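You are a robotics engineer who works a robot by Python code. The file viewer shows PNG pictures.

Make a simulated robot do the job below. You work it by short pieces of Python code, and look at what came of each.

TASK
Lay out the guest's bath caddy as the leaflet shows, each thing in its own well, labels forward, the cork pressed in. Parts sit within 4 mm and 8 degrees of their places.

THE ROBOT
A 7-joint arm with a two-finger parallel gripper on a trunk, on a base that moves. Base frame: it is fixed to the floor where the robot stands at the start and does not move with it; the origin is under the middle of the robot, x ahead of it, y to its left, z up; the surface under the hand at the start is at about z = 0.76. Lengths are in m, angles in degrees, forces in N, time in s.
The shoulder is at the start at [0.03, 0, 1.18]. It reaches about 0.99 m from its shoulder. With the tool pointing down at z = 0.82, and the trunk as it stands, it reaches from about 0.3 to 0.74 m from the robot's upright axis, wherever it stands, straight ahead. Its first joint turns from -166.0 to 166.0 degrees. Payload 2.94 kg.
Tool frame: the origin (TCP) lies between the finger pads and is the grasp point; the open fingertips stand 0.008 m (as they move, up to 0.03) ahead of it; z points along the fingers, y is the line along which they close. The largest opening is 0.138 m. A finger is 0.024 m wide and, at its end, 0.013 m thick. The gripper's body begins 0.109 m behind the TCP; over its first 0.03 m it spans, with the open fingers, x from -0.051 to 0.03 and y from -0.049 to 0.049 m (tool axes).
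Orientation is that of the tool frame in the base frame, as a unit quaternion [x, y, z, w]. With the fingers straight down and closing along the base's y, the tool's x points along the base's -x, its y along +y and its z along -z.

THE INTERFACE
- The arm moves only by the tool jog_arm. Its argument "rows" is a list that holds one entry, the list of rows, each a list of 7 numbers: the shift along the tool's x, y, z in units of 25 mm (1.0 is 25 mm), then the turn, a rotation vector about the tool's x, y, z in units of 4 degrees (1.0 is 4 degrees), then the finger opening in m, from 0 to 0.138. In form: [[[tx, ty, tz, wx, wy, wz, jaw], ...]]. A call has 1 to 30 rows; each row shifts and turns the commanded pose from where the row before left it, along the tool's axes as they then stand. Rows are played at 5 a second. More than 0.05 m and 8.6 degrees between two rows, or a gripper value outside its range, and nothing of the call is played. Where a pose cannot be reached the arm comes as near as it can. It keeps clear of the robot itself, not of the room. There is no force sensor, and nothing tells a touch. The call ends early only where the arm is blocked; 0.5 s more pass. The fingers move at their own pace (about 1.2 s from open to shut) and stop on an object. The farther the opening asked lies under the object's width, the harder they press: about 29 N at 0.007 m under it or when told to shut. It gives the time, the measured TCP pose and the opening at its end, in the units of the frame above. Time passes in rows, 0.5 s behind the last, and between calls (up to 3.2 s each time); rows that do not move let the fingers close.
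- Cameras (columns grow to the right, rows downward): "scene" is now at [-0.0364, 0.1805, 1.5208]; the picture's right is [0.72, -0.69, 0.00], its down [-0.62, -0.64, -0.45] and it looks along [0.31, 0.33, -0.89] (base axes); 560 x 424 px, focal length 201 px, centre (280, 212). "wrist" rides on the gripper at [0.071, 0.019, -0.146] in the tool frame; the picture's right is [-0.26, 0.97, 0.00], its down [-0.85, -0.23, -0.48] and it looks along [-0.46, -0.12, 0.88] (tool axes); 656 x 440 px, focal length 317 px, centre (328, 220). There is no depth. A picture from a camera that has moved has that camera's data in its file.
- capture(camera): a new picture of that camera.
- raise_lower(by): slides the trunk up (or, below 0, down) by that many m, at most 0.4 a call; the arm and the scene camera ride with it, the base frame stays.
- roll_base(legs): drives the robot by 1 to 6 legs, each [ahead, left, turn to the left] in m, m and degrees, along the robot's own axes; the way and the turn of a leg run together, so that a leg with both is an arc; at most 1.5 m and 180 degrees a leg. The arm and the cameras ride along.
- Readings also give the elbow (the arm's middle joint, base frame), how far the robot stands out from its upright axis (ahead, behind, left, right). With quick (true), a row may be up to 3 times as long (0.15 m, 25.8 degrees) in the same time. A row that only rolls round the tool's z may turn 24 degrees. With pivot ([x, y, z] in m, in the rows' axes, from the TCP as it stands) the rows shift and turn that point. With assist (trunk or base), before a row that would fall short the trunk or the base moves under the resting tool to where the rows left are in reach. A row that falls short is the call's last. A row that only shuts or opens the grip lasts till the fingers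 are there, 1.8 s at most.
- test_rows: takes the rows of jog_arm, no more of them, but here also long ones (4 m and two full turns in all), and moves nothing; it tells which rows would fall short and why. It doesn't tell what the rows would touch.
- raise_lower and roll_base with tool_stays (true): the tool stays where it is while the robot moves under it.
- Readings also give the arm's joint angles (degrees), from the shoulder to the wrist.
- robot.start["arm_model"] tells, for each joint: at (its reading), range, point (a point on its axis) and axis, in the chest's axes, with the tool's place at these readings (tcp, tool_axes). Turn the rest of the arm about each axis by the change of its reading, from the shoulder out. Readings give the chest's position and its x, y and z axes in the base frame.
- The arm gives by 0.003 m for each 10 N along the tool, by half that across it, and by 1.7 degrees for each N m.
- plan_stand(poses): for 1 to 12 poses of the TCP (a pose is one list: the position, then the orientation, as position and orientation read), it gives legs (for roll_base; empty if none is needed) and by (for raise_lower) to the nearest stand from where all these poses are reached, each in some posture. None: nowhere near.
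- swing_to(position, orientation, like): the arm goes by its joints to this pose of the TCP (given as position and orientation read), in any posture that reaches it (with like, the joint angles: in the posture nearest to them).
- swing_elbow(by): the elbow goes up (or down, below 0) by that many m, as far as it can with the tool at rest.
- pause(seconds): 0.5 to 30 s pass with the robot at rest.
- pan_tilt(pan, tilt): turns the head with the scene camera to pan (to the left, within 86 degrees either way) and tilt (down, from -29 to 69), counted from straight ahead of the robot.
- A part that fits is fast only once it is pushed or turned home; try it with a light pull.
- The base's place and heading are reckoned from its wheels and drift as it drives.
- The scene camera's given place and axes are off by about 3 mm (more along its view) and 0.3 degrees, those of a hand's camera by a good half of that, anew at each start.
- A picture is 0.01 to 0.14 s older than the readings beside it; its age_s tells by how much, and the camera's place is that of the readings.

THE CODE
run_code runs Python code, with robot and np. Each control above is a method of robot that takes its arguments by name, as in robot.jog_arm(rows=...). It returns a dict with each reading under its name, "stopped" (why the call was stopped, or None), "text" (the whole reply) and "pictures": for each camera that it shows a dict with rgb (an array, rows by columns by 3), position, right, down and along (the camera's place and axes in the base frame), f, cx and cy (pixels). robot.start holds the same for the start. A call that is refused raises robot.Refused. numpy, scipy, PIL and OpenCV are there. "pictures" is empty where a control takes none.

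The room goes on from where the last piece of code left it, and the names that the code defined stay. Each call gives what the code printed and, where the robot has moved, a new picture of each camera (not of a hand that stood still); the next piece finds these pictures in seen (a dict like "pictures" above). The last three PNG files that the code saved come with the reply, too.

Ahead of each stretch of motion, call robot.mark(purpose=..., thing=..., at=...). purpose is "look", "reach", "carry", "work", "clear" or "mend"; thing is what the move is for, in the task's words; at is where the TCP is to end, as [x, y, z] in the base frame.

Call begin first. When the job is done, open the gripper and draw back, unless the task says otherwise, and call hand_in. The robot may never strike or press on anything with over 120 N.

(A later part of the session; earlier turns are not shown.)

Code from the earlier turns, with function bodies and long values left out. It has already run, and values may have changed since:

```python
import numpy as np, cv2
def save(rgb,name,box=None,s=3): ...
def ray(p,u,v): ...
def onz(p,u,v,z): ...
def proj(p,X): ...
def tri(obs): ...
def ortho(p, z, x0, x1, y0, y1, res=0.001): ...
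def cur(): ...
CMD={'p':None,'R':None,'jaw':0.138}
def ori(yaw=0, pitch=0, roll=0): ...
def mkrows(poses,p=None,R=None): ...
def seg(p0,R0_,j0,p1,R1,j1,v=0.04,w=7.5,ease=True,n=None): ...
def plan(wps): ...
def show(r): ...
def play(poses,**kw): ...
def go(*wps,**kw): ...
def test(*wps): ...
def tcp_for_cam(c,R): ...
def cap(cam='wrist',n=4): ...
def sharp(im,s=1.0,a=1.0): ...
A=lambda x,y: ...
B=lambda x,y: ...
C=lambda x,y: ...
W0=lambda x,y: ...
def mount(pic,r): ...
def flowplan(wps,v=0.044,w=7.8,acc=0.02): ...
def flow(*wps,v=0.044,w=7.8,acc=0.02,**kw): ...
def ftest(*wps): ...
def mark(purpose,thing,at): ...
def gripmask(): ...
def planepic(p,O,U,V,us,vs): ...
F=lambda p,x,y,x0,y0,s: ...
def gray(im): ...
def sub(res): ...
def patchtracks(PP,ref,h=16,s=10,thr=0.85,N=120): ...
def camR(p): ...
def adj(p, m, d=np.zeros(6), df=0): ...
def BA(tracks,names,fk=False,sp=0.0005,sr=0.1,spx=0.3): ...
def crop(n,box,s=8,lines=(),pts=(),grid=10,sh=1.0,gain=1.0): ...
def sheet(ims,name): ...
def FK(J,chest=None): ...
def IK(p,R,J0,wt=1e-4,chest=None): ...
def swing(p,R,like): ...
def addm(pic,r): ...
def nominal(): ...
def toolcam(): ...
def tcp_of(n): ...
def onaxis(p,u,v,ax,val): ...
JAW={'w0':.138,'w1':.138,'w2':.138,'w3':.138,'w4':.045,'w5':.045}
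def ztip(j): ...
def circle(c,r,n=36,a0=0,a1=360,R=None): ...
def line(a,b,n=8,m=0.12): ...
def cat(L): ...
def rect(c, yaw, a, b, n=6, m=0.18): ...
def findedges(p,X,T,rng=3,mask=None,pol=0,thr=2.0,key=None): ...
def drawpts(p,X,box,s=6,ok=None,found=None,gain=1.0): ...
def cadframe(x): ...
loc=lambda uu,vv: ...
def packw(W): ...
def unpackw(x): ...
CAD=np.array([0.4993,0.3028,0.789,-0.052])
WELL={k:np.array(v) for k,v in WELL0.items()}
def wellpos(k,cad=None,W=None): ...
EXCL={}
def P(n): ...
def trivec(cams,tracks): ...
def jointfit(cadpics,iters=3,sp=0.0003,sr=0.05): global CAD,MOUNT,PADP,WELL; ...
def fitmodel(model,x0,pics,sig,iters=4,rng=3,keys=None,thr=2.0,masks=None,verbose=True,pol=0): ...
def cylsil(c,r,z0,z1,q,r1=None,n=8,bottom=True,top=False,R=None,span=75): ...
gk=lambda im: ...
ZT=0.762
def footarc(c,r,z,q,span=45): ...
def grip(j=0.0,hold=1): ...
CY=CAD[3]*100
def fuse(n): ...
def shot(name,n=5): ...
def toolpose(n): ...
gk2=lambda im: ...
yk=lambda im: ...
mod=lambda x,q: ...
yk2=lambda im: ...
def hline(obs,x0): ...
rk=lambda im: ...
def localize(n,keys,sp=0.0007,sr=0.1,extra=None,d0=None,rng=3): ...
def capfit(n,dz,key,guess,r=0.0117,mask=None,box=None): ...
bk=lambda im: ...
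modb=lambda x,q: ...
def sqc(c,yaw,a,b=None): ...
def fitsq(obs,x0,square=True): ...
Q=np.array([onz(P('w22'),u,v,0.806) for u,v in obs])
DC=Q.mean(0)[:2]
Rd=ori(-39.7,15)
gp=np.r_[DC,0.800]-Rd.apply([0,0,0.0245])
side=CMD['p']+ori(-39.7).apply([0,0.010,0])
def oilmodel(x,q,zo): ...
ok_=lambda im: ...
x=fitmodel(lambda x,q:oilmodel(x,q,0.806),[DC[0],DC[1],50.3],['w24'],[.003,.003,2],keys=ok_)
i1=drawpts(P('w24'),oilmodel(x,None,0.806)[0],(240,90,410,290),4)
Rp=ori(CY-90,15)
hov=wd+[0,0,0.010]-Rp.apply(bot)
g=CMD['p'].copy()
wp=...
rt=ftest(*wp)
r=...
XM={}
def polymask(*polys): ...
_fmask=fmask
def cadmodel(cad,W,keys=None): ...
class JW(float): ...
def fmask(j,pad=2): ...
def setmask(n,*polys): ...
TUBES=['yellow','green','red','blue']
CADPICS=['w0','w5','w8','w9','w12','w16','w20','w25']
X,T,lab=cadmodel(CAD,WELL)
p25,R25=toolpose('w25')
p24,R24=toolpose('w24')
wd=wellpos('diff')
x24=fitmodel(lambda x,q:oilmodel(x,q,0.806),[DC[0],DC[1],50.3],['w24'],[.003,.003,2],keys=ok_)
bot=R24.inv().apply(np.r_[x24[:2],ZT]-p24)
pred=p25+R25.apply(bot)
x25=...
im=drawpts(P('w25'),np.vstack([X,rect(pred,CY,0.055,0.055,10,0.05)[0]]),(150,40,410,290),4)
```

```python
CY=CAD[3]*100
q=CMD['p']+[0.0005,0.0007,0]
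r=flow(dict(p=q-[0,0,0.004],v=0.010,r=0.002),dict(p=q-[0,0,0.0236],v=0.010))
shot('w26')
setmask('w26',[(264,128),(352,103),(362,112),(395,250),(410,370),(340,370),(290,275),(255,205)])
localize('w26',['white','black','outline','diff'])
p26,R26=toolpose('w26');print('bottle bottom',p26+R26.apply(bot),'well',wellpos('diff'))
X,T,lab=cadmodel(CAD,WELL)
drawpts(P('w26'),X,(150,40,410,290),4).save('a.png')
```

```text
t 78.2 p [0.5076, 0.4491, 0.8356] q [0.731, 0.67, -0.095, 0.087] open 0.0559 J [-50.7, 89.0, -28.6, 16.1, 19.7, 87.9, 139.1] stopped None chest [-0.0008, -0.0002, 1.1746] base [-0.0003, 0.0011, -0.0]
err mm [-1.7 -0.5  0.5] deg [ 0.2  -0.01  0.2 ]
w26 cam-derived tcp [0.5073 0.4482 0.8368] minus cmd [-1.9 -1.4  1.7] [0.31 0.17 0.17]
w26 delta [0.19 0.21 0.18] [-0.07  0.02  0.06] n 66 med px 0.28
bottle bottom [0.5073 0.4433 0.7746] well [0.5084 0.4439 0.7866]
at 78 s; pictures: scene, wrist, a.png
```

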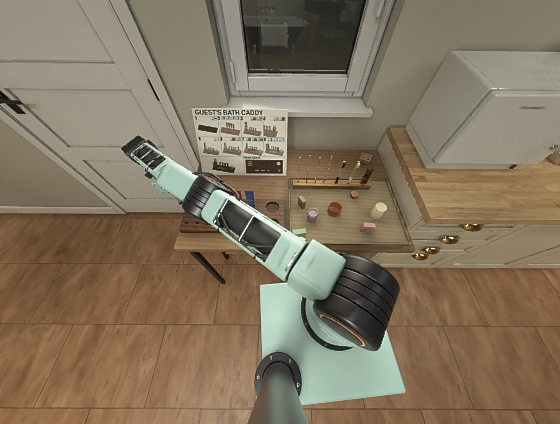

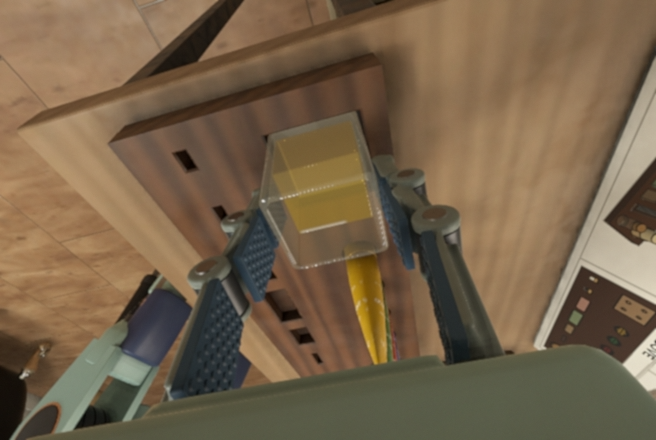

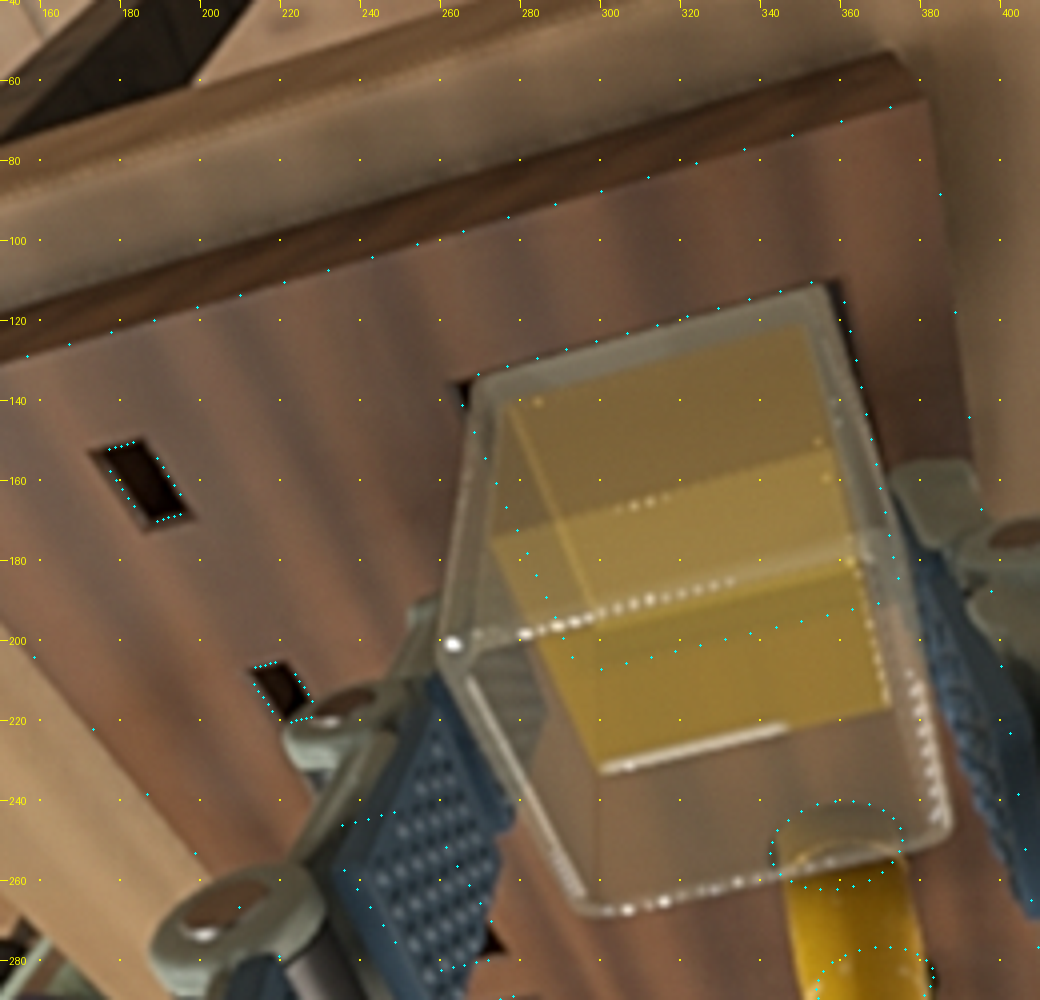

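```python
LC=np.array([0.7602,-0.3997]);Rl=ori(-31.2,30);gp=np.r_[LC,0.7745]-Rl.apply([0,0,0.0235]);print(gp)
up=CMD['p']+[0,-0.002,0.11]
wp=[dict(p=up,r=0.04),dict(p=[0.58,0.18,1.04],R=ori(-70,18),r=0.1),dict(p=[gp[0]-0.005,gp[1]+0.005,1.04],R=Rl,r=0.06,j=0.082),dict(p=gp+[0,0,0.03])]
rt=ftest(*wp,dict(p=gp))
if 'every row is in reach' in rt['text']:
    mark('clear','diffuser bottle',up)
    r=grip(0.08)
    shot('w27')
    ps=flowplan(wp)
    mark('reach','diffuser lid',gp)
    r=play(ps)
    shot('w28')
    lines=[np.vstack([q,q[:1]]) for q in [sqc([LC[0],LC[1],z],-31.2,0.057) for z in (0.785,0.768,ZT)]]
    crop('w28',(230,90,410,240),6,lines=lines,gain=1.3).save('a.png')
```

```text
[ 0.7501 -0.3936  0.7949]
30 rows: every row is in reach
t 78.9 p [0.5061, 0.4471, 0.8352] q [0.731, 0.67, -0.097, 0.09] open 0.0806 J [-50.9, 89.0, -28.8, 16.4, 19.5, 88.1, 139.2] stopped None chest [-0.0007, -0.0004, 1.1746] base [-0.0003, 0.0011, -0.0]
err mm [-3.2 -2.5  0.1] deg [-0.21 -0.07  0.21]
w27 cam-derived tcp [0.5068 0.4468 0.8361] minus cmd [-2.5 -2.9  1. ] [-0.23  0.03  0.21]
t 85.3 p [0.7497, -0.3947, 0.8239] q [0.26, 0.93, -0.072, 0.25] open 0.0814 J [25.4, 81.3, -8.6, 37.4, 9.3, 31.6, 0.3] stopped None chest [-0.0007, -0.0004, 1.1749] base [-0.0003, 0.0011, -0.0]
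err mm [-0.4 -1.1 -1. ] deg [-0.27 -0.02 -0.1 ]
w28 cam-derived tcp [ 0.7505 -0.395   0.8239] minus cmd [ 0.3 -1.4 -1. ] [-0.23  0.05 -0.09]
at 85 s; pictures: scene, wrist, a.png
```

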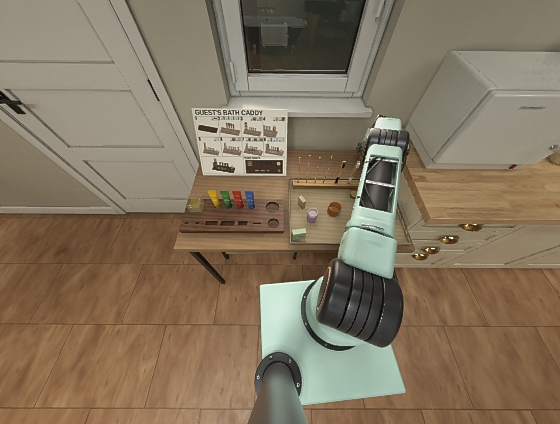

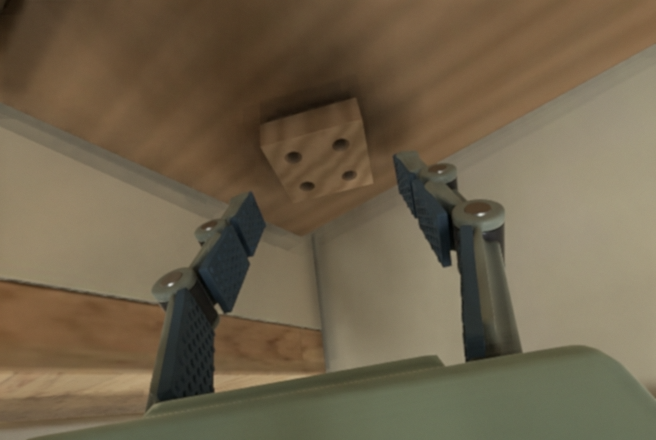

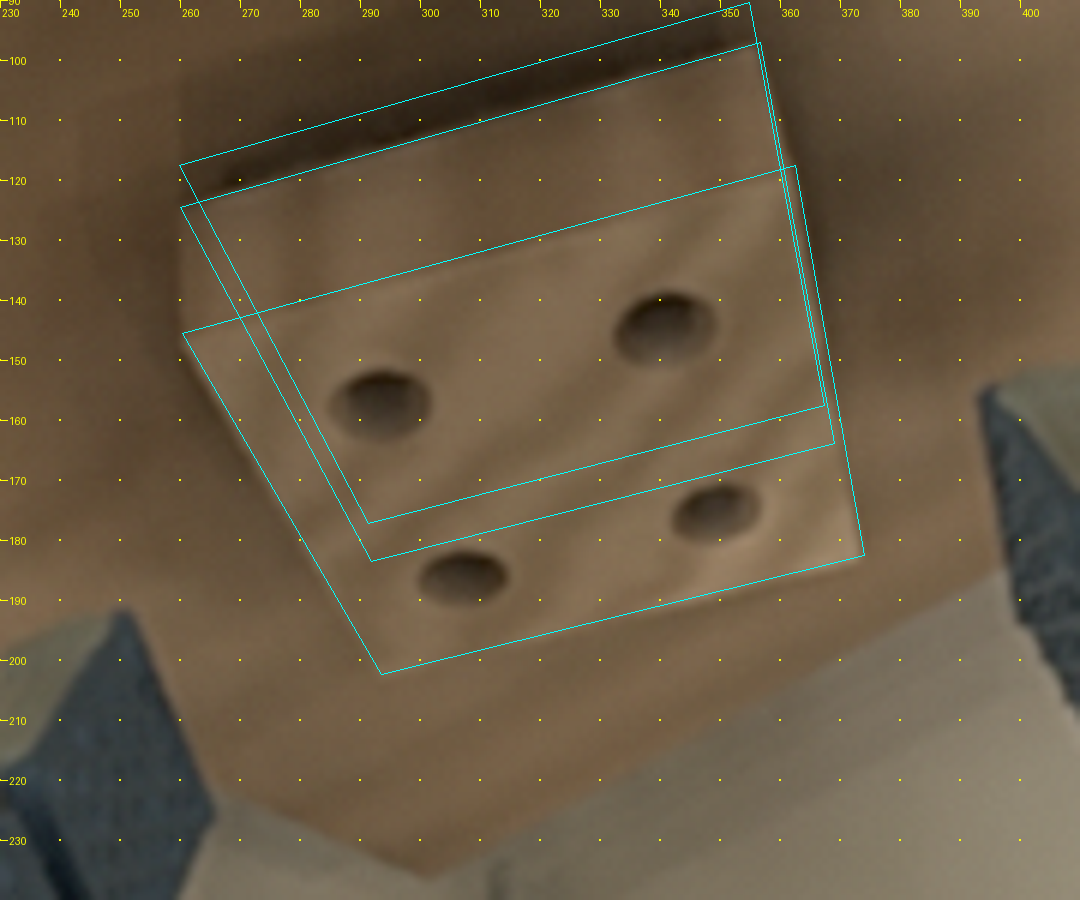

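```python
p28,_=toolpose('w28');off=p28-CMD['p'];print(off)
r=flow(dict(p=gp-off*[1,1,0.7],j=0.074,v=0.02))
r=grip(0.0)
shot('w29')
setmask('w27',[(264,128),(352,103),(368,112),(400,250),(410,370),(340,370),(290,275),(255,205)])
localize('w27',['white','black','outline','diff'])
x27=fitmodel(lambda x,q:oilmodel(x,q,0.773+0.044),[0.5075,0.4435,CY],['w27'],[.003,.003,2],keys=ok_,masks={'w27':_fmask(0.08,0)})
print('well',wellpos('diff'))
i1=drawpts(P('w27'),oilmodel(x27,None,0.817)[0],(240,90,410,290),4)
lines=[np.vstack([q,q[:1]]) for q in [sqc([LC[0],LC[1],z],-31.2,0.057) for z in (0.785,0.768,ZT)]]
sheet([i1,crop('w29',(230,110,410,260),5.5,lines=lines,gain=1.4)],'a.png')
```

```text
[-0.     -0.0008 -0.0006]
t 86.3 p [0.7505, -0.3933, 0.7937] q [0.256, 0.931, -0.07, 0.251] open 0.0736 J [25.7, 85.7, -8.3, 33.2, 9.2, 31.4, 0.1] stopped None chest [-0.0007, -0.0004, 1.1749] base [-0.0003, 0.0011, -0.0]
err mm [ 0.3 -0.4 -1.6] deg [-0.2  -0.12  0.42]
t 87.4 p [0.7505, -0.3932, 0.7938] q [0.257, 0.931, -0.071, 0.25] open 0.0559 J [25.7, 85.7, -8.3, 33.3, 9.2, 31.3, 0.1] stopped None chest [-0.0007, -0.0004, 1.1749] base [-0.0003, 0.0011, -0.0]
err mm [ 0.3 -0.3 -1.5] deg [-0.24  0.01  0.28]
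w29 cam-derived tcp [ 0.7505 -0.3936  0.7947] minus cmd [ 0.3 -0.8 -0.5] [-0.21  0.01  0.23]
w27 delta [ 0.7   0.45 -0.99] [-0.09 -0.01  0.02] n 71 med px 0.24
fit [ 0.5074  0.4424 -5.8498] sd [0.0002 0.0001 0.5125] n [32] med px 0.7
well [0.5084 0.4439 0.7866]
at 87 s; pictures: scene, wrist, a.png
```

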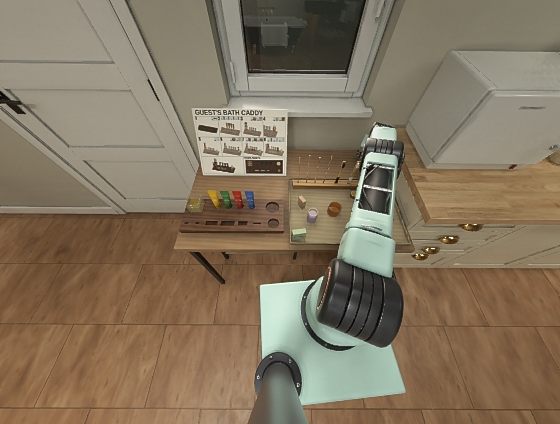

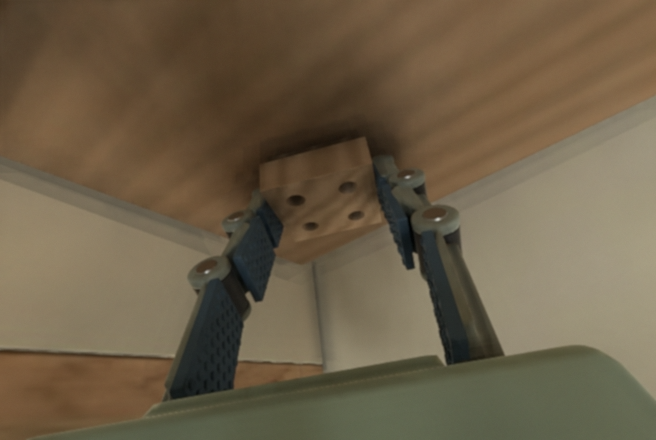

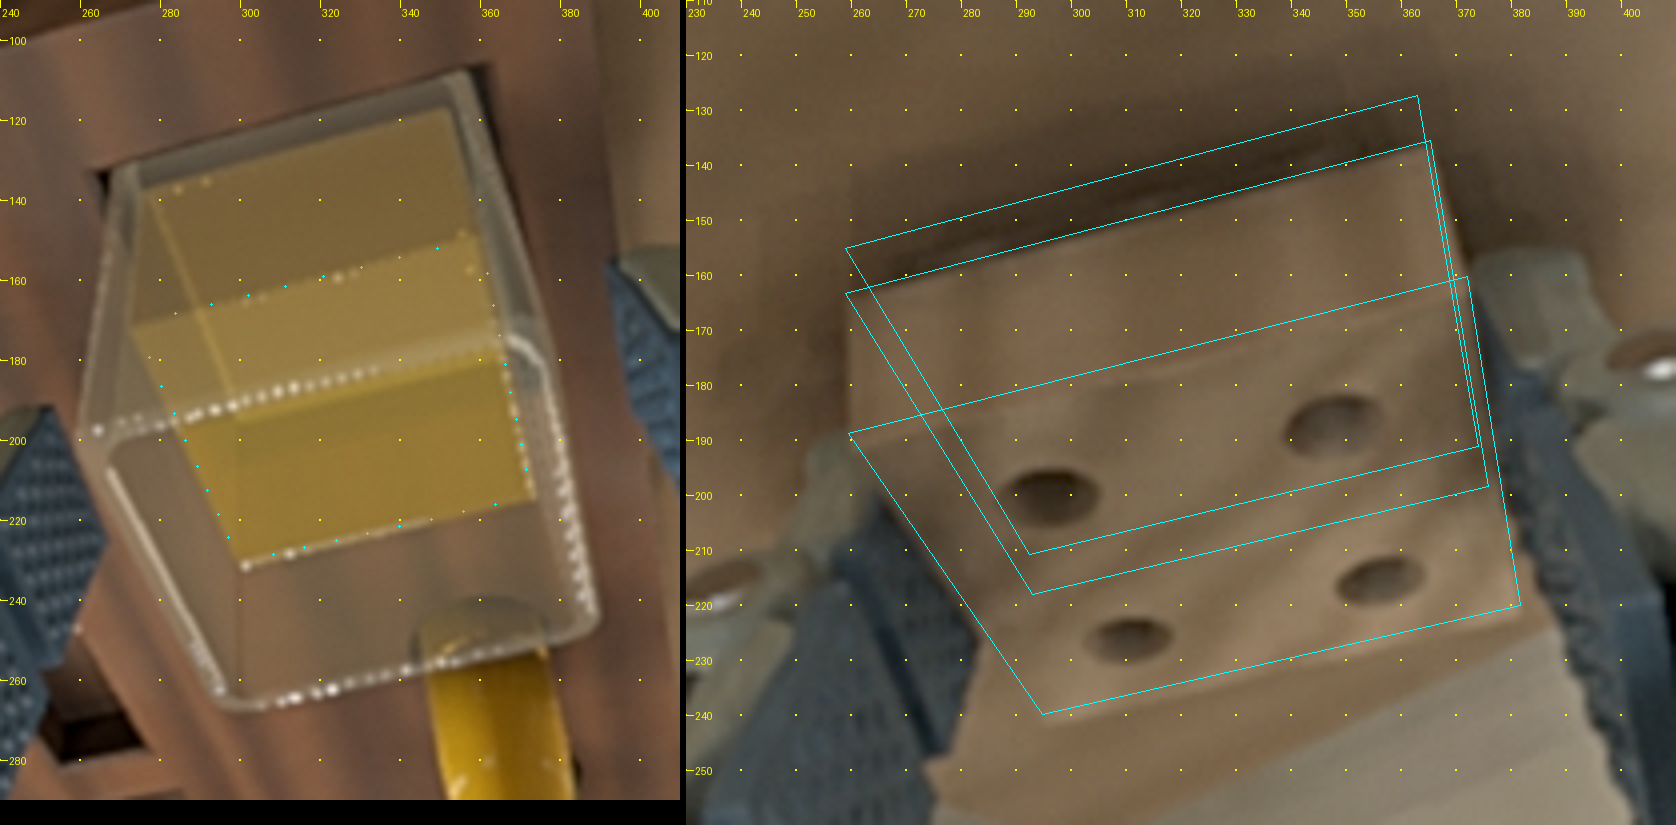

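```python
def lidmodel(x,q=None,body=True):
    # x: cx,cy,ztop,yaw,hole r,body height
    c=np.array(x[:3]);L=[rect(c,x[3],0.056,0.056,8,0.1)]
    for h in sqc(c,x[3],0.028): L.append(circle(h,x[4],14))
    if body:
        b=sqc(c-[0,0,x[5]],x[3],0.056)
        i=int(np.argmin([np.linalg.norm((b[k]+b[(k+1)%4])/2-q['position']) for k in range(4)]));L.append(line(b[i],b[(i+1)%4],10))
    return cat(L)
x29=fitmodel(lidmodel,[LC[0],LC[1],0.7855,-31.2,0.0045,0.017],['w29'],[.003,.003,.002,2,.001,.002],thr=1.0)
x28=fitmodel(lidmodel,[LC[0],LC[1],0.7855,-31.2,0.0045,0.017],['w28','w14'],[.003,.003,.002,2,.001,.002],thr=1.0)
i1=drawpts(P('w29'),lidmodel(x29,P('w29'))[0],(240,120,400,255),5,gain=1.4)
p29,R29=toolpose('w29');lidtool=R29.inv().apply(x29[:3]-p29);print('lid top in tool',lidtool)
BOT=np.array([0.5074,0.4427,0.841])
Rp=ori(CY-0.3+(-31.2+0.25-x29[3]),30);hov=BOT+[0,0,0.008+0.023]-Rp.apply(lidtool)
g=CMD['p'].copy()
wp=[dict(p=[g[0]-0.003,g[1]+0.003,1.04],r=0.06),dict(p=[0.62,0.10,1.05],R=ori(-15,30),r=0.1),dict(p=[hov[0],hov[1],0.99],R=Rp,r=0.04),dict(p=hov)]
rt=ftest(*wp)
if 'every row is in reach' in rt['text']:
    mark('carry','diffuser lid',hov-[0,0,0.014])
    r=flow(*wp)
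    shot('w30')
    X,T,lab=cadmodel(CAD,WELL)
    sheet([i1,drawpts(P('w30'),X,(170,0,450,260),4)],'a.png')
```

```text
fit [  0.7587  -0.3987   0.7878 -30.9274   0.0047   0.0179] sd [0.0003 0.0002 0.0002 0.1476 0.     0.0002] n [85] med px 0.12
fit [  0.7592  -0.3993   0.787  -31.2047   0.0047   0.0182] sd [0.0001 0.0001 0.0001 0.1073 0.     0.0001] n [97, 98] med px 0.17
lid top in tool [-0.0052 -0.0004  0.0109]
30 rows: every row is in reach
t 93.8 p [0.4956, 0.4432, 0.8793] q [0.045, 0.965, -0.01, 0.258] open 0.0559 J [-73.1, 57.7, -28.8, 86.2, -6.1, 26.0, 70.2] stopped None chest [-0.0007, -0.0004, 1.175] base [-0.0003, 0.0011, -0.0]
err mm [-1.9 -0.9  0.5] deg [0.23 0.05 0.29]
w30 cam-derived tcp [0.4955 0.4431 0.879 ] minus cmd [-2.  -1.   0.1] [0.3  0.13 0.27]
at 94 s; pictures: scene, wrist, a.png
```

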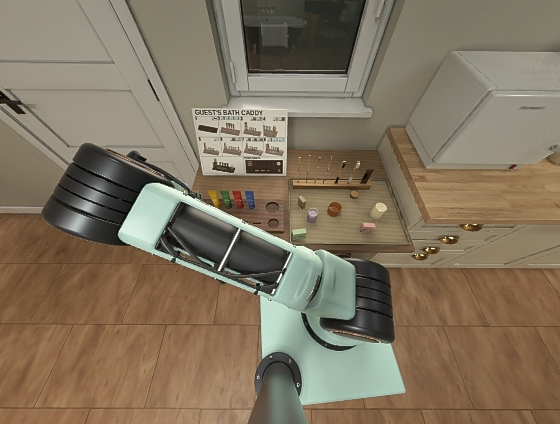

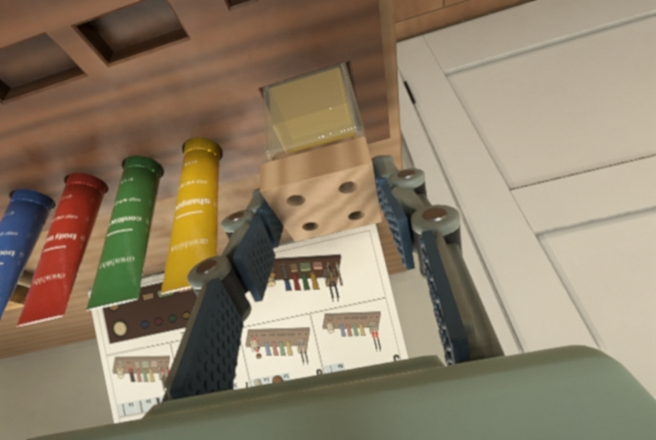

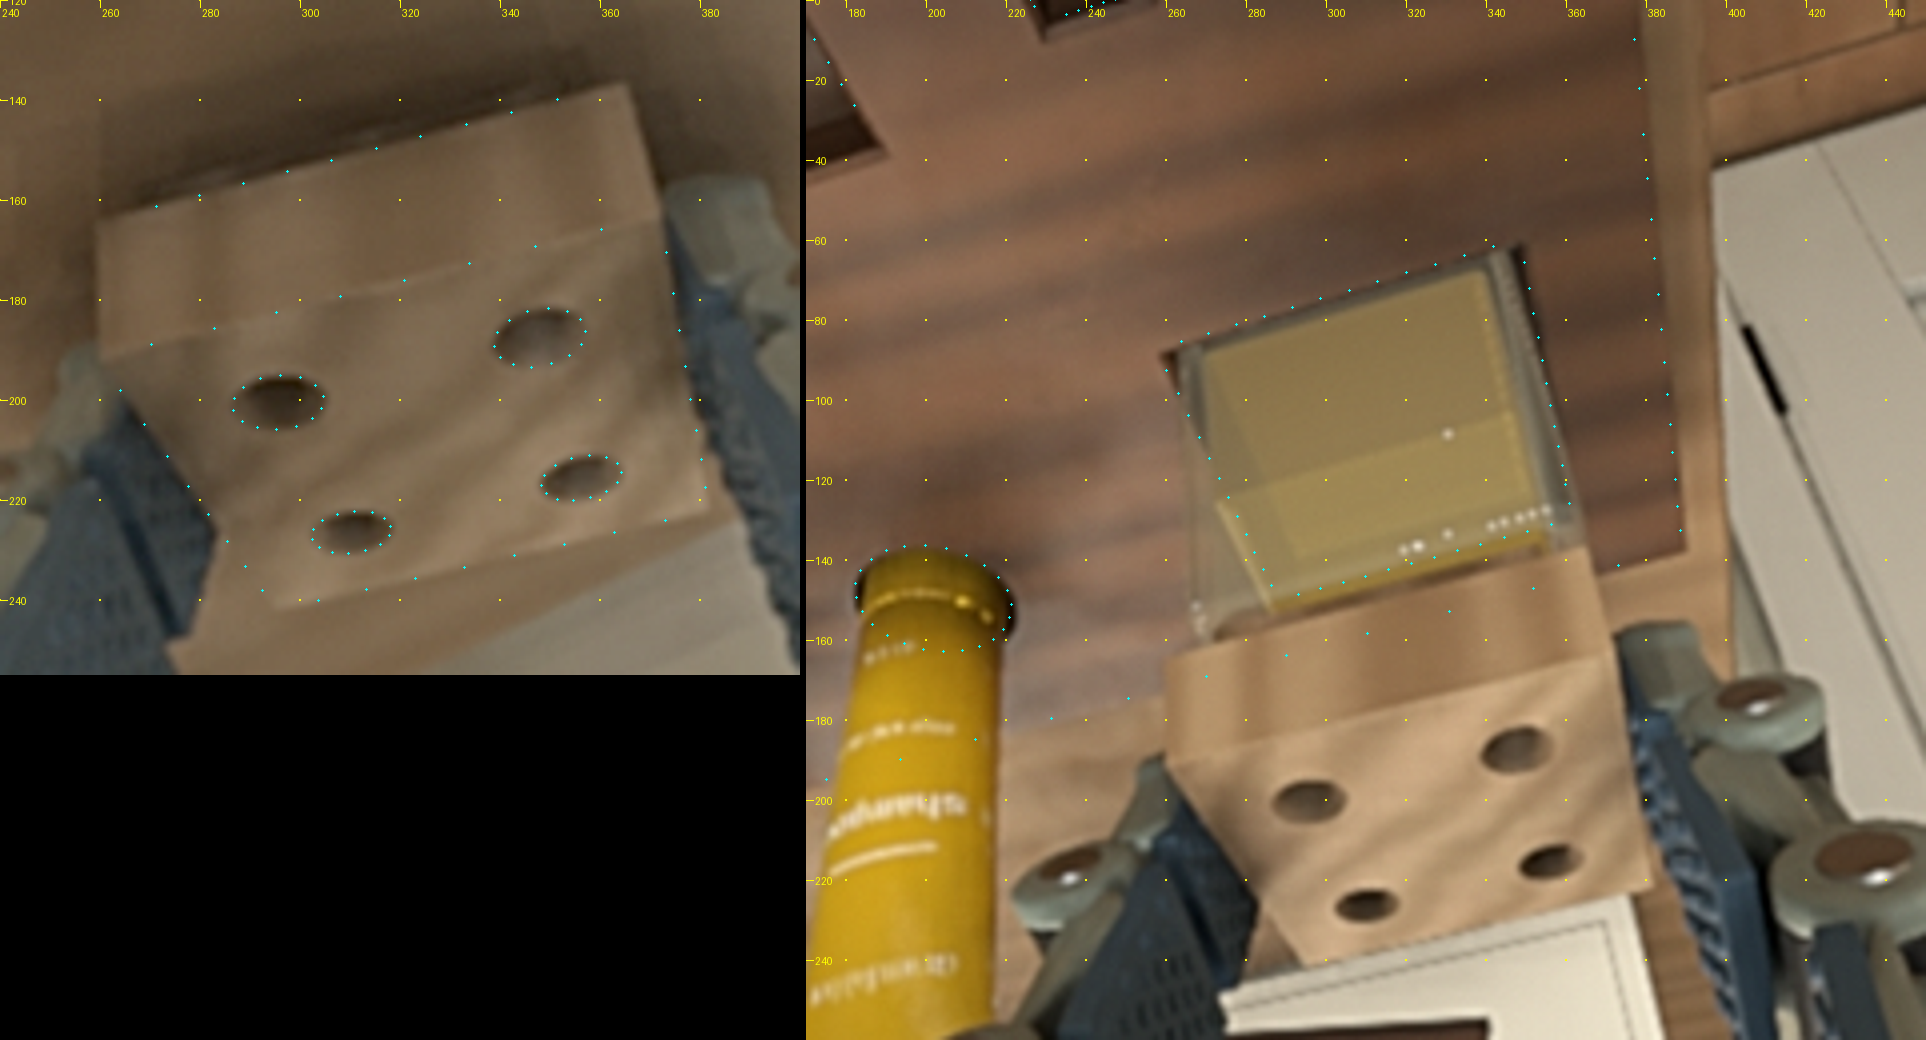

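```python
setmask('w30',[(258,160),(262,95),(270,92),(338,72),(348,85),(366,135),(385,225),(295,245),(258,190)],[(0,185),(180,140),(183,150),(222,155),(222,330),(0,330)])
localize('w30',['pink','gsoap','outline','diff','black'])
p30,R30=toolpose('w30');pred=p30+R30.apply(lidtool);print('tool-cmd',p30-CMD['p'],'lid pred',pred)
x30=fitmodel(lidmodel,[*pred,CY,0.0047,0.018],['w30'],[.002,.002,.001,2,.0002,.0003],thr=1.0,masks={'w30':_fmask(0.056,0)})
def oilbox(x,q):
    t=sqc([x[0],x[1],0.817],x[2],0.0462);b=sqc([x[0],x[1],x[3]],x[2],0.0462)
    return cat([line(b[0],b[1],10),line(t[0],t[1],10),line(b[0],t[0],8),line(b[1],t[1],8),line(t[1],t[2],6,0.1)[0][:3].reshape(-1,3) if False else line(t[1],t[1]+(t[2]-t[1])*0.6,6),line(t[0],t[0]+(t[3]-t[0])*0.6,6)])
xb=fitmodel(oilbox,[0.5074,0.4427,CY,0.779],['w30'],[.002,.002,2,.003],keys=ok_,masks={'w30':_fmask(0.056,0)},thr=1.0)
print('bottle-lid mm',np.round((xb[:2]-x30[:2])*1e3,1),np.round((BOT[:2]-pred[:2])*1e3,1),'yaw',xb[2],x30[3],'plug gap',x30[2]-0.025-0.841)
rimq=rect([xb[0],xb[1],0.841],xb[2],0.056,0.056,10,0.05)[0]
drawpts(P('w30'),np.vstack([oilbox(xb,None)[0],lidmodel(x30,P('w30'))[0],rimq]),(240,50,400,255),6).save('a.png')
```

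```text
w30 delta [ 0.12 -0.77 -0.79] [-0.03  0.05 -0.  ] n 72 med px 0.48
tool-cmd [-0.0011 -0.0014 -0.0007] lid pred [0.5062 0.4414 0.8713]
fit [ 0.5066  0.4414  0.8711 -5.4658  0.0047  0.0179] sd [0.0003 0.0001 0.0002 0.1487 0.     0.0001] n [86] med px 0.16
fit [ 0.5081  0.4427 -5.5545  0.7814] sd [0.0001 0.0001 0.3816 0.0002] n [48] med px 0.4
bottle-lid mm [1.5 1.4] [1.2 1.3] yaw -5.554515341432506 -5.46575198767685 plug gap 0.005054779540022425
at 94 s; pictures: a.png
```

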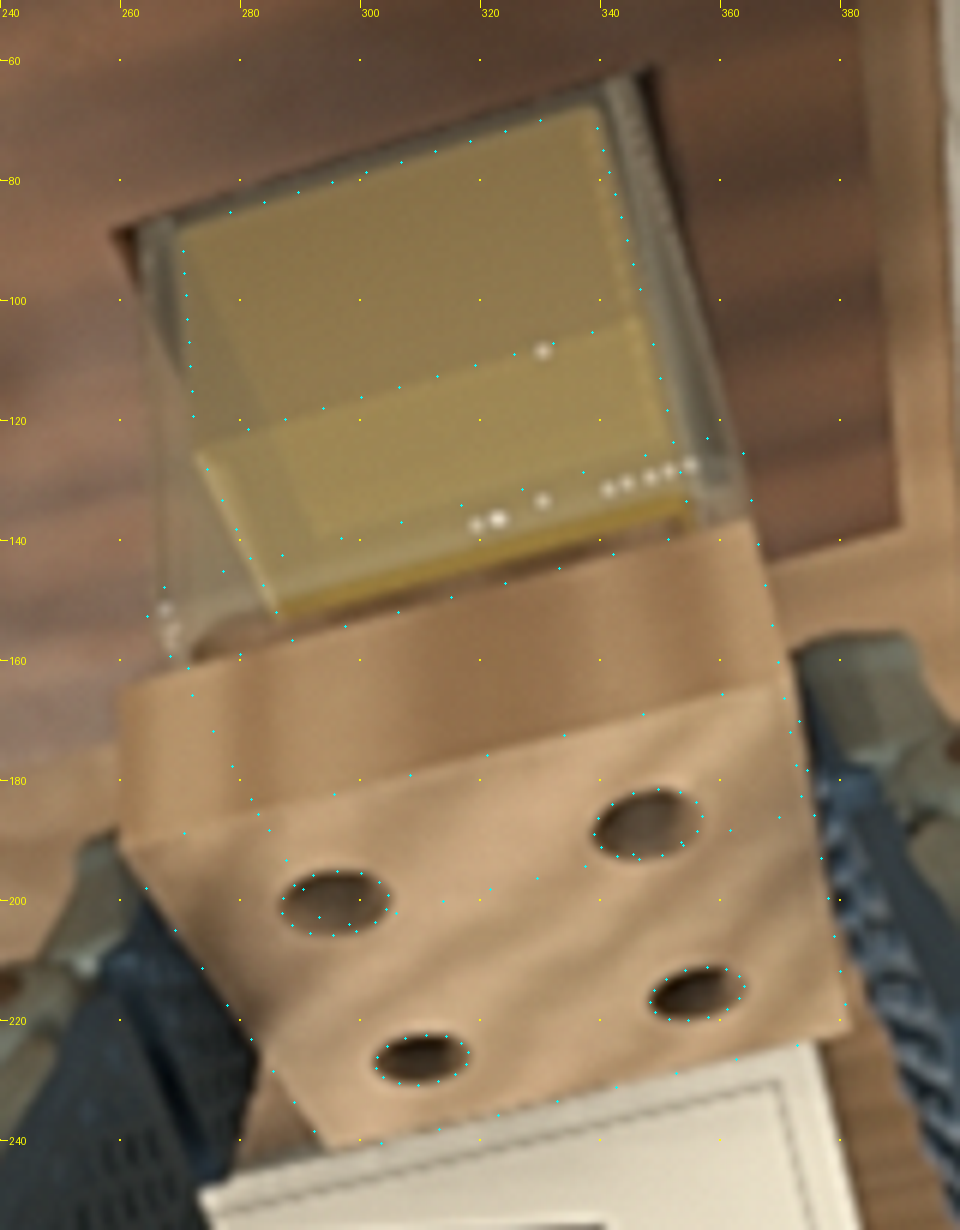

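```python
q=CMD['p']+[0.0013,0.0013,0]
r=flow(dict(p=q-[0,0,0.001],v=0.004,r=0.001),dict(p=q-[0,0,0.0125],v=0.006))
shot('w31')
setmask('w31',[(258,160),(262,100),(270,97),(338,77),(348,85),(366,135),(385,225),(295,245),(258,190)],[(0,185),(170,150),(183,160),(222,165),(222,350),(0,350)])
localize('w31',['pink','gsoap','outline','diff','black'])
p31,R31=toolpose('w31');pred=p31+R31.apply(lidtool);print('tool-cmd',p31-CMD['p'],'lid pred',pred)
x31=fitmodel(lidmodel,[*pred,CY,0.0047,0.018],['w31'],[.002,.002,.001,2,.0002,.0003],thr=1.0,masks={'w31':_fmask(0.056,0)})
crop('w31',(240,50,400,255),6).save('a.png')
```

```text
t 94.7 p [0.4972, 0.4445, 0.8719] q [0.046, 0.965, -0.011, 0.259] open 0.0559 J [-73.0, 59.2, -28.9, 85.0, -6.0, 25.9, 70.7] stopped None chest [-0.0021, -0.0004, 1.1752] base [-0.0003, 0.0011, -0.0]
err mm [-1.6 -0.9  5.6] deg [ 0.14 -0.05  0.15]
w31 cam-derived tcp [0.4967 0.4443 0.8727] minus cmd [-2.1 -1.1  6.3] [ 0.11 -0.22  0.15]
w31 delta [ 1.03 -0.42 -0.66] [-0.05  0.01  0.12] n 74 med px 0.56
tool-cmd [-0.0008 -0.0012  0.0053] lid pred [0.5079 0.4429 0.8648]
fit [ 0.5081  0.4428  0.8647 -5.4569  0.0047  0.0176] sd [0.0003 0.0001 0.0002 0.1462 0.     0.0001] n [86] med px 0.13
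at 95 s; pictures: scene, wrist, a.png
```

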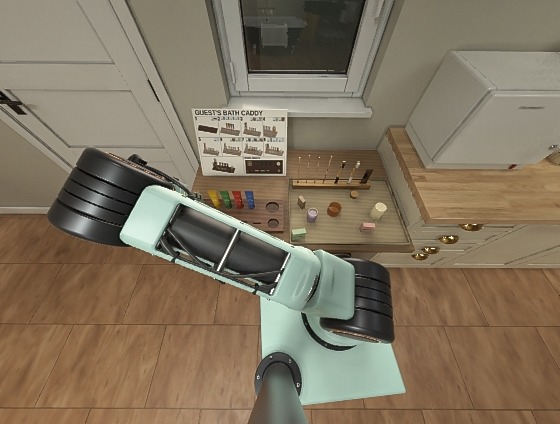

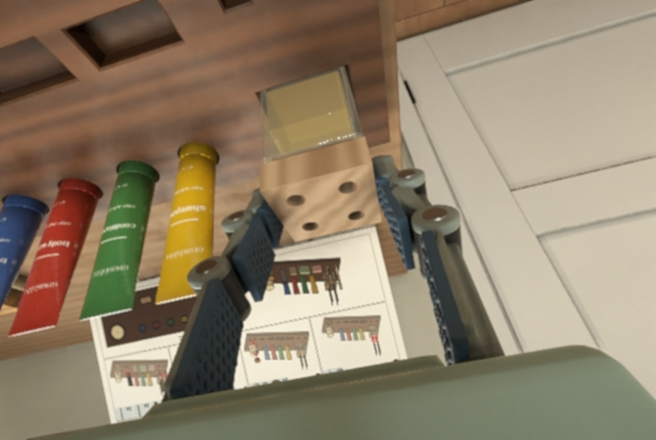

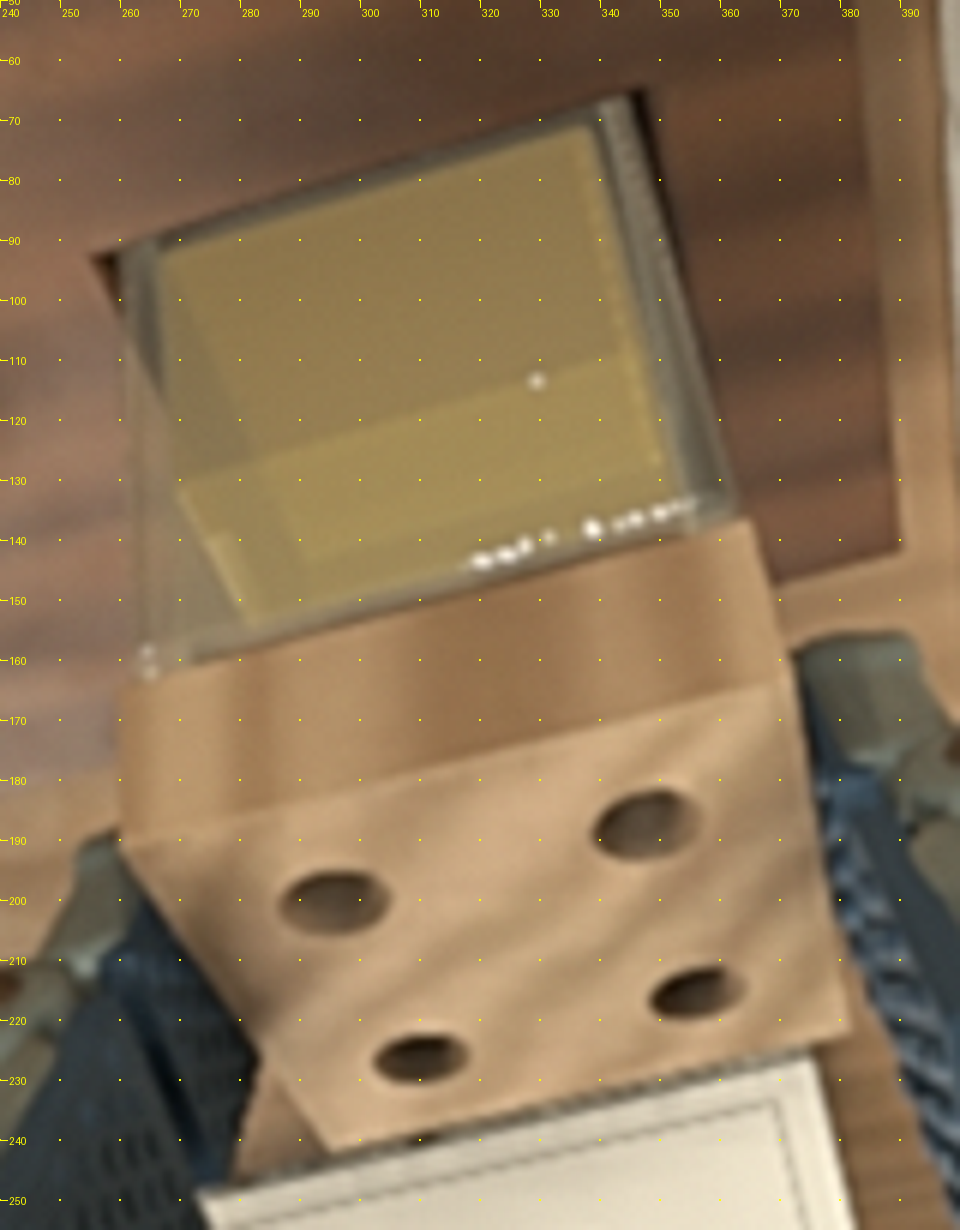

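```python
mark('mend','diffuser lid',CMD['p'])
r=flow(dict(p=CMD['p']+[0,0,0.0062],v=0.006))
shot('w32')
def lidmodel2(x,q=None):
    c=np.array(x[:3]);L=[rect(c,x[3],x[6],x[6],8,0.1)]
    for h in sqc(c,x[3],x[7]): L.append(circle(h,x[4],14))
    b=sqc(c-[0,0,x[5]],x[3],x[6])
    i=int(np.argmin([np.linalg.norm((b[k]+b[(k+1)%4])/2-q['position']) for k in range(4)]));L.append(line(b[i],b[(i+1)%4],10))
    return cat(L)
for pics in (['w28','w14'],['w28','w14','w15'],['w28','w14','w15','w5','w4'],['w29','w28','w14','w15','w5','w4']):
    xl=fitmodel(lidmodel2,[LC[0],LC[1],0.786,-31.2,0.0047,0.018,0.0565,0.028],pics,[.003,.003,.003,2,.001,.002,.002,.001],thr=1.0,rng=2)
sheet([crop('w28',(250,85,380,150),8,gain=2.0,sh=0.5),crop('w29',(250,120,380,185),6,gain=2.0,sh=0.5)],'a.png')
sheet([crop('w30',(250,115,380,180),7,sh=0.8),crop('w32',(250,115,380,180),7,sh=0.8)],'b.png')
```

```text
t 95.4 p [0.4973, 0.4445, 0.8718] q [0.045, 0.965, -0.012, 0.259] open 0.0559 J [-73.0, 58.9, -28.8, 85.2, -6.0, 26.0, 70.5] stopped None chest [0.0002, -0.0003, 1.1747] base [-0.0003, 0.0011, -0.0]
err mm [-1.5 -0.9 -0.7] deg [ 0.   -0.05  0.23]
w32 cam-derived tcp [0.497  0.4446 0.8732] minus cmd [-1.8 -0.7  0.6] [0.01 0.01 0.15]
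fit [  0.7595  -0.3995   0.7865 -31.1994   0.0047   0.018    0.0566   0.0281] sd [0.0001 0.0001 0.0002 0.0997 0.     0.0001 0.0001 0.0001] n [97, 98] med px 0.12
fit [  0.7596  -0.3993   0.7867 -31.1674   0.0046   0.018    0.0565   0.0281] sd [0.0001 0.0001 0.0002 0.1053 0.     0.0001 0.0001 0.0001] n [97, 98, 98] med px 0.29
fit [  0.7593  -0.3992   0.787  -31.1552   0.0046   0.0178   0.0565   0.028 ] sd [0.0001 0.0001 0.0001 0.0967 0.     0.0002 0.0001 0.0001] n [97, 98, 98, 98, 98] med px 0.27
fit [  0.7591  -0.3991   0.7874 -31.0885   0.0046   0.0177   0.0564   0.028 ] sd [0.0001 0.0001 0.0001 0.0838 0.     0.0001 0.0001 0.0001] n [85, 97, 98, 98, 98, 98] med px 0.27
at 95 s; pictures: scene, wrist, a.png, b.png
```

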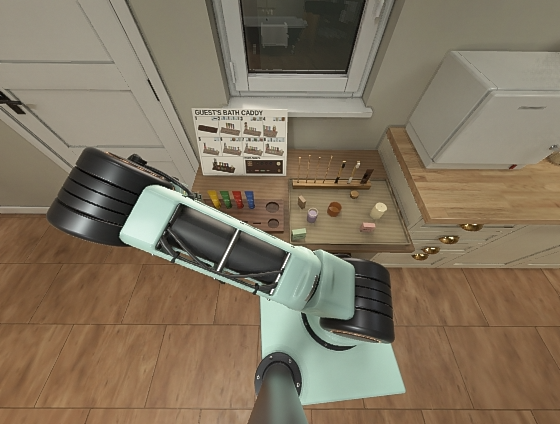

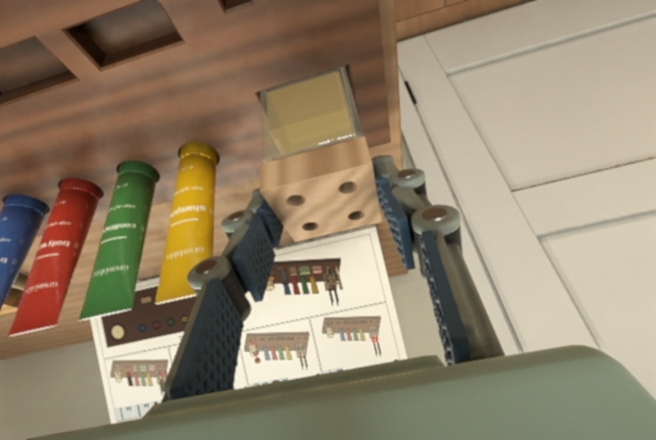

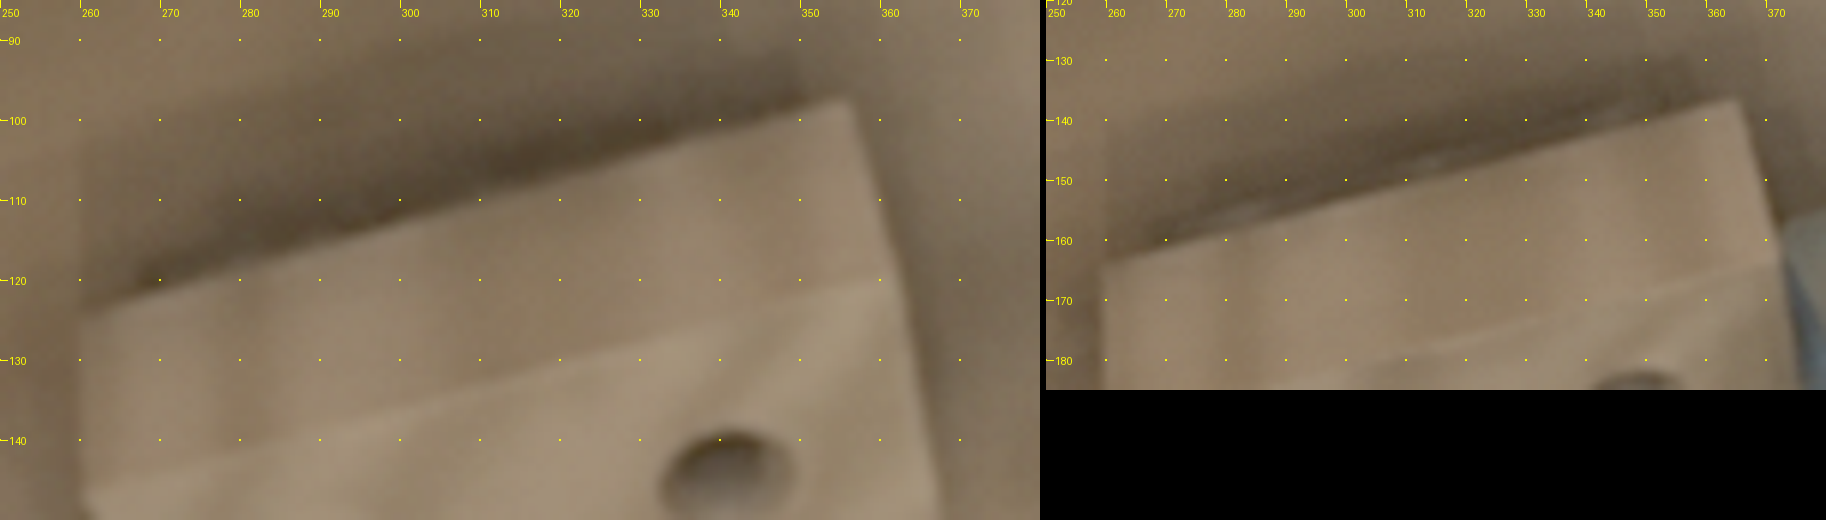

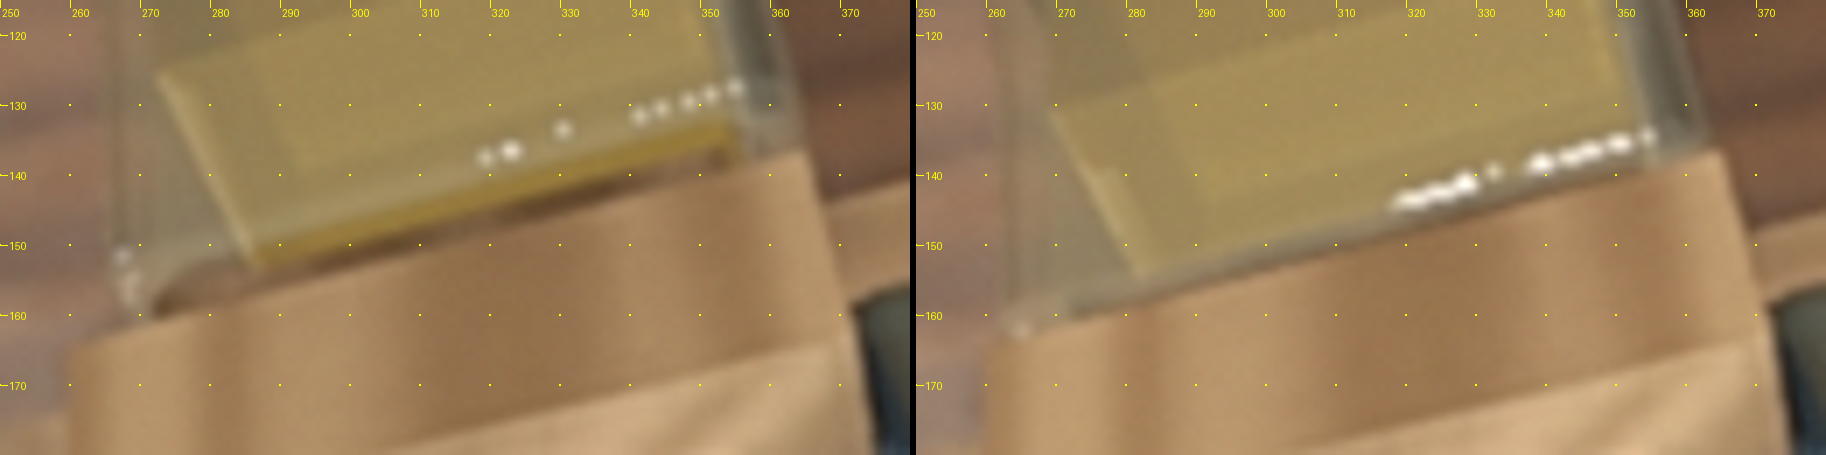

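```python
mark('clear','diffuser lid',CMD['p'])
r=grip(0.068)
shot('w33')
setmask('w33',[(258,160),(262,100),(270,97),(338,77),(348,85),(366,135),(385,225),(295,245),(258,190)],[(0,185),(170,150),(183,160),(222,165),(222,350),(0,350)])
localize('w33',['pink','gsoap','outline','diff','black'])
x33=fitmodel(lidmodel,[0.508,0.4428,0.861,CY,0.0047,0.018],['w33'],[.003,.003,.004,2,.0002,.0003],thr=1.0,rng=5,masks={'w33':_fmask(0.068,0)})
drawpts(P('w33'),lidmodel(x33,P('w33'))[0],(240,50,400,255),6).save('a.png')
```

```text
t 96.1 p [0.4972, 0.4445, 0.8718] q [0.045, 0.965, -0.012, 0.259] open 0.0681 J [-72.9, 58.9, -28.8, 85.2, -6.0, 26.0, 70.5] stopped None chest [0.0002, -0.0003, 1.1749] base [-0.0003, 0.0011, -0.0]
err mm [-1.6 -0.9 -0.7] deg [ 0.   -0.05  0.23]
w33 cam-derived tcp [0.4969 0.4446 0.8731] minus cmd [-1.9 -0.7  0.6] [0.01 0.03 0.15]
w33 delta [ 0.38 -0.71 -0.93] [-0.02  0.02  0.03] n 76 med px 0.49
fit [ 0.5084  0.4429  0.8615 -5.2183  0.0047  0.0183] sd [0.0003 0.0001 0.0002 0.1415 0.     0.0002] n [96] med px 0.12
at 96 s; pictures: scene, wrist, a.png
```

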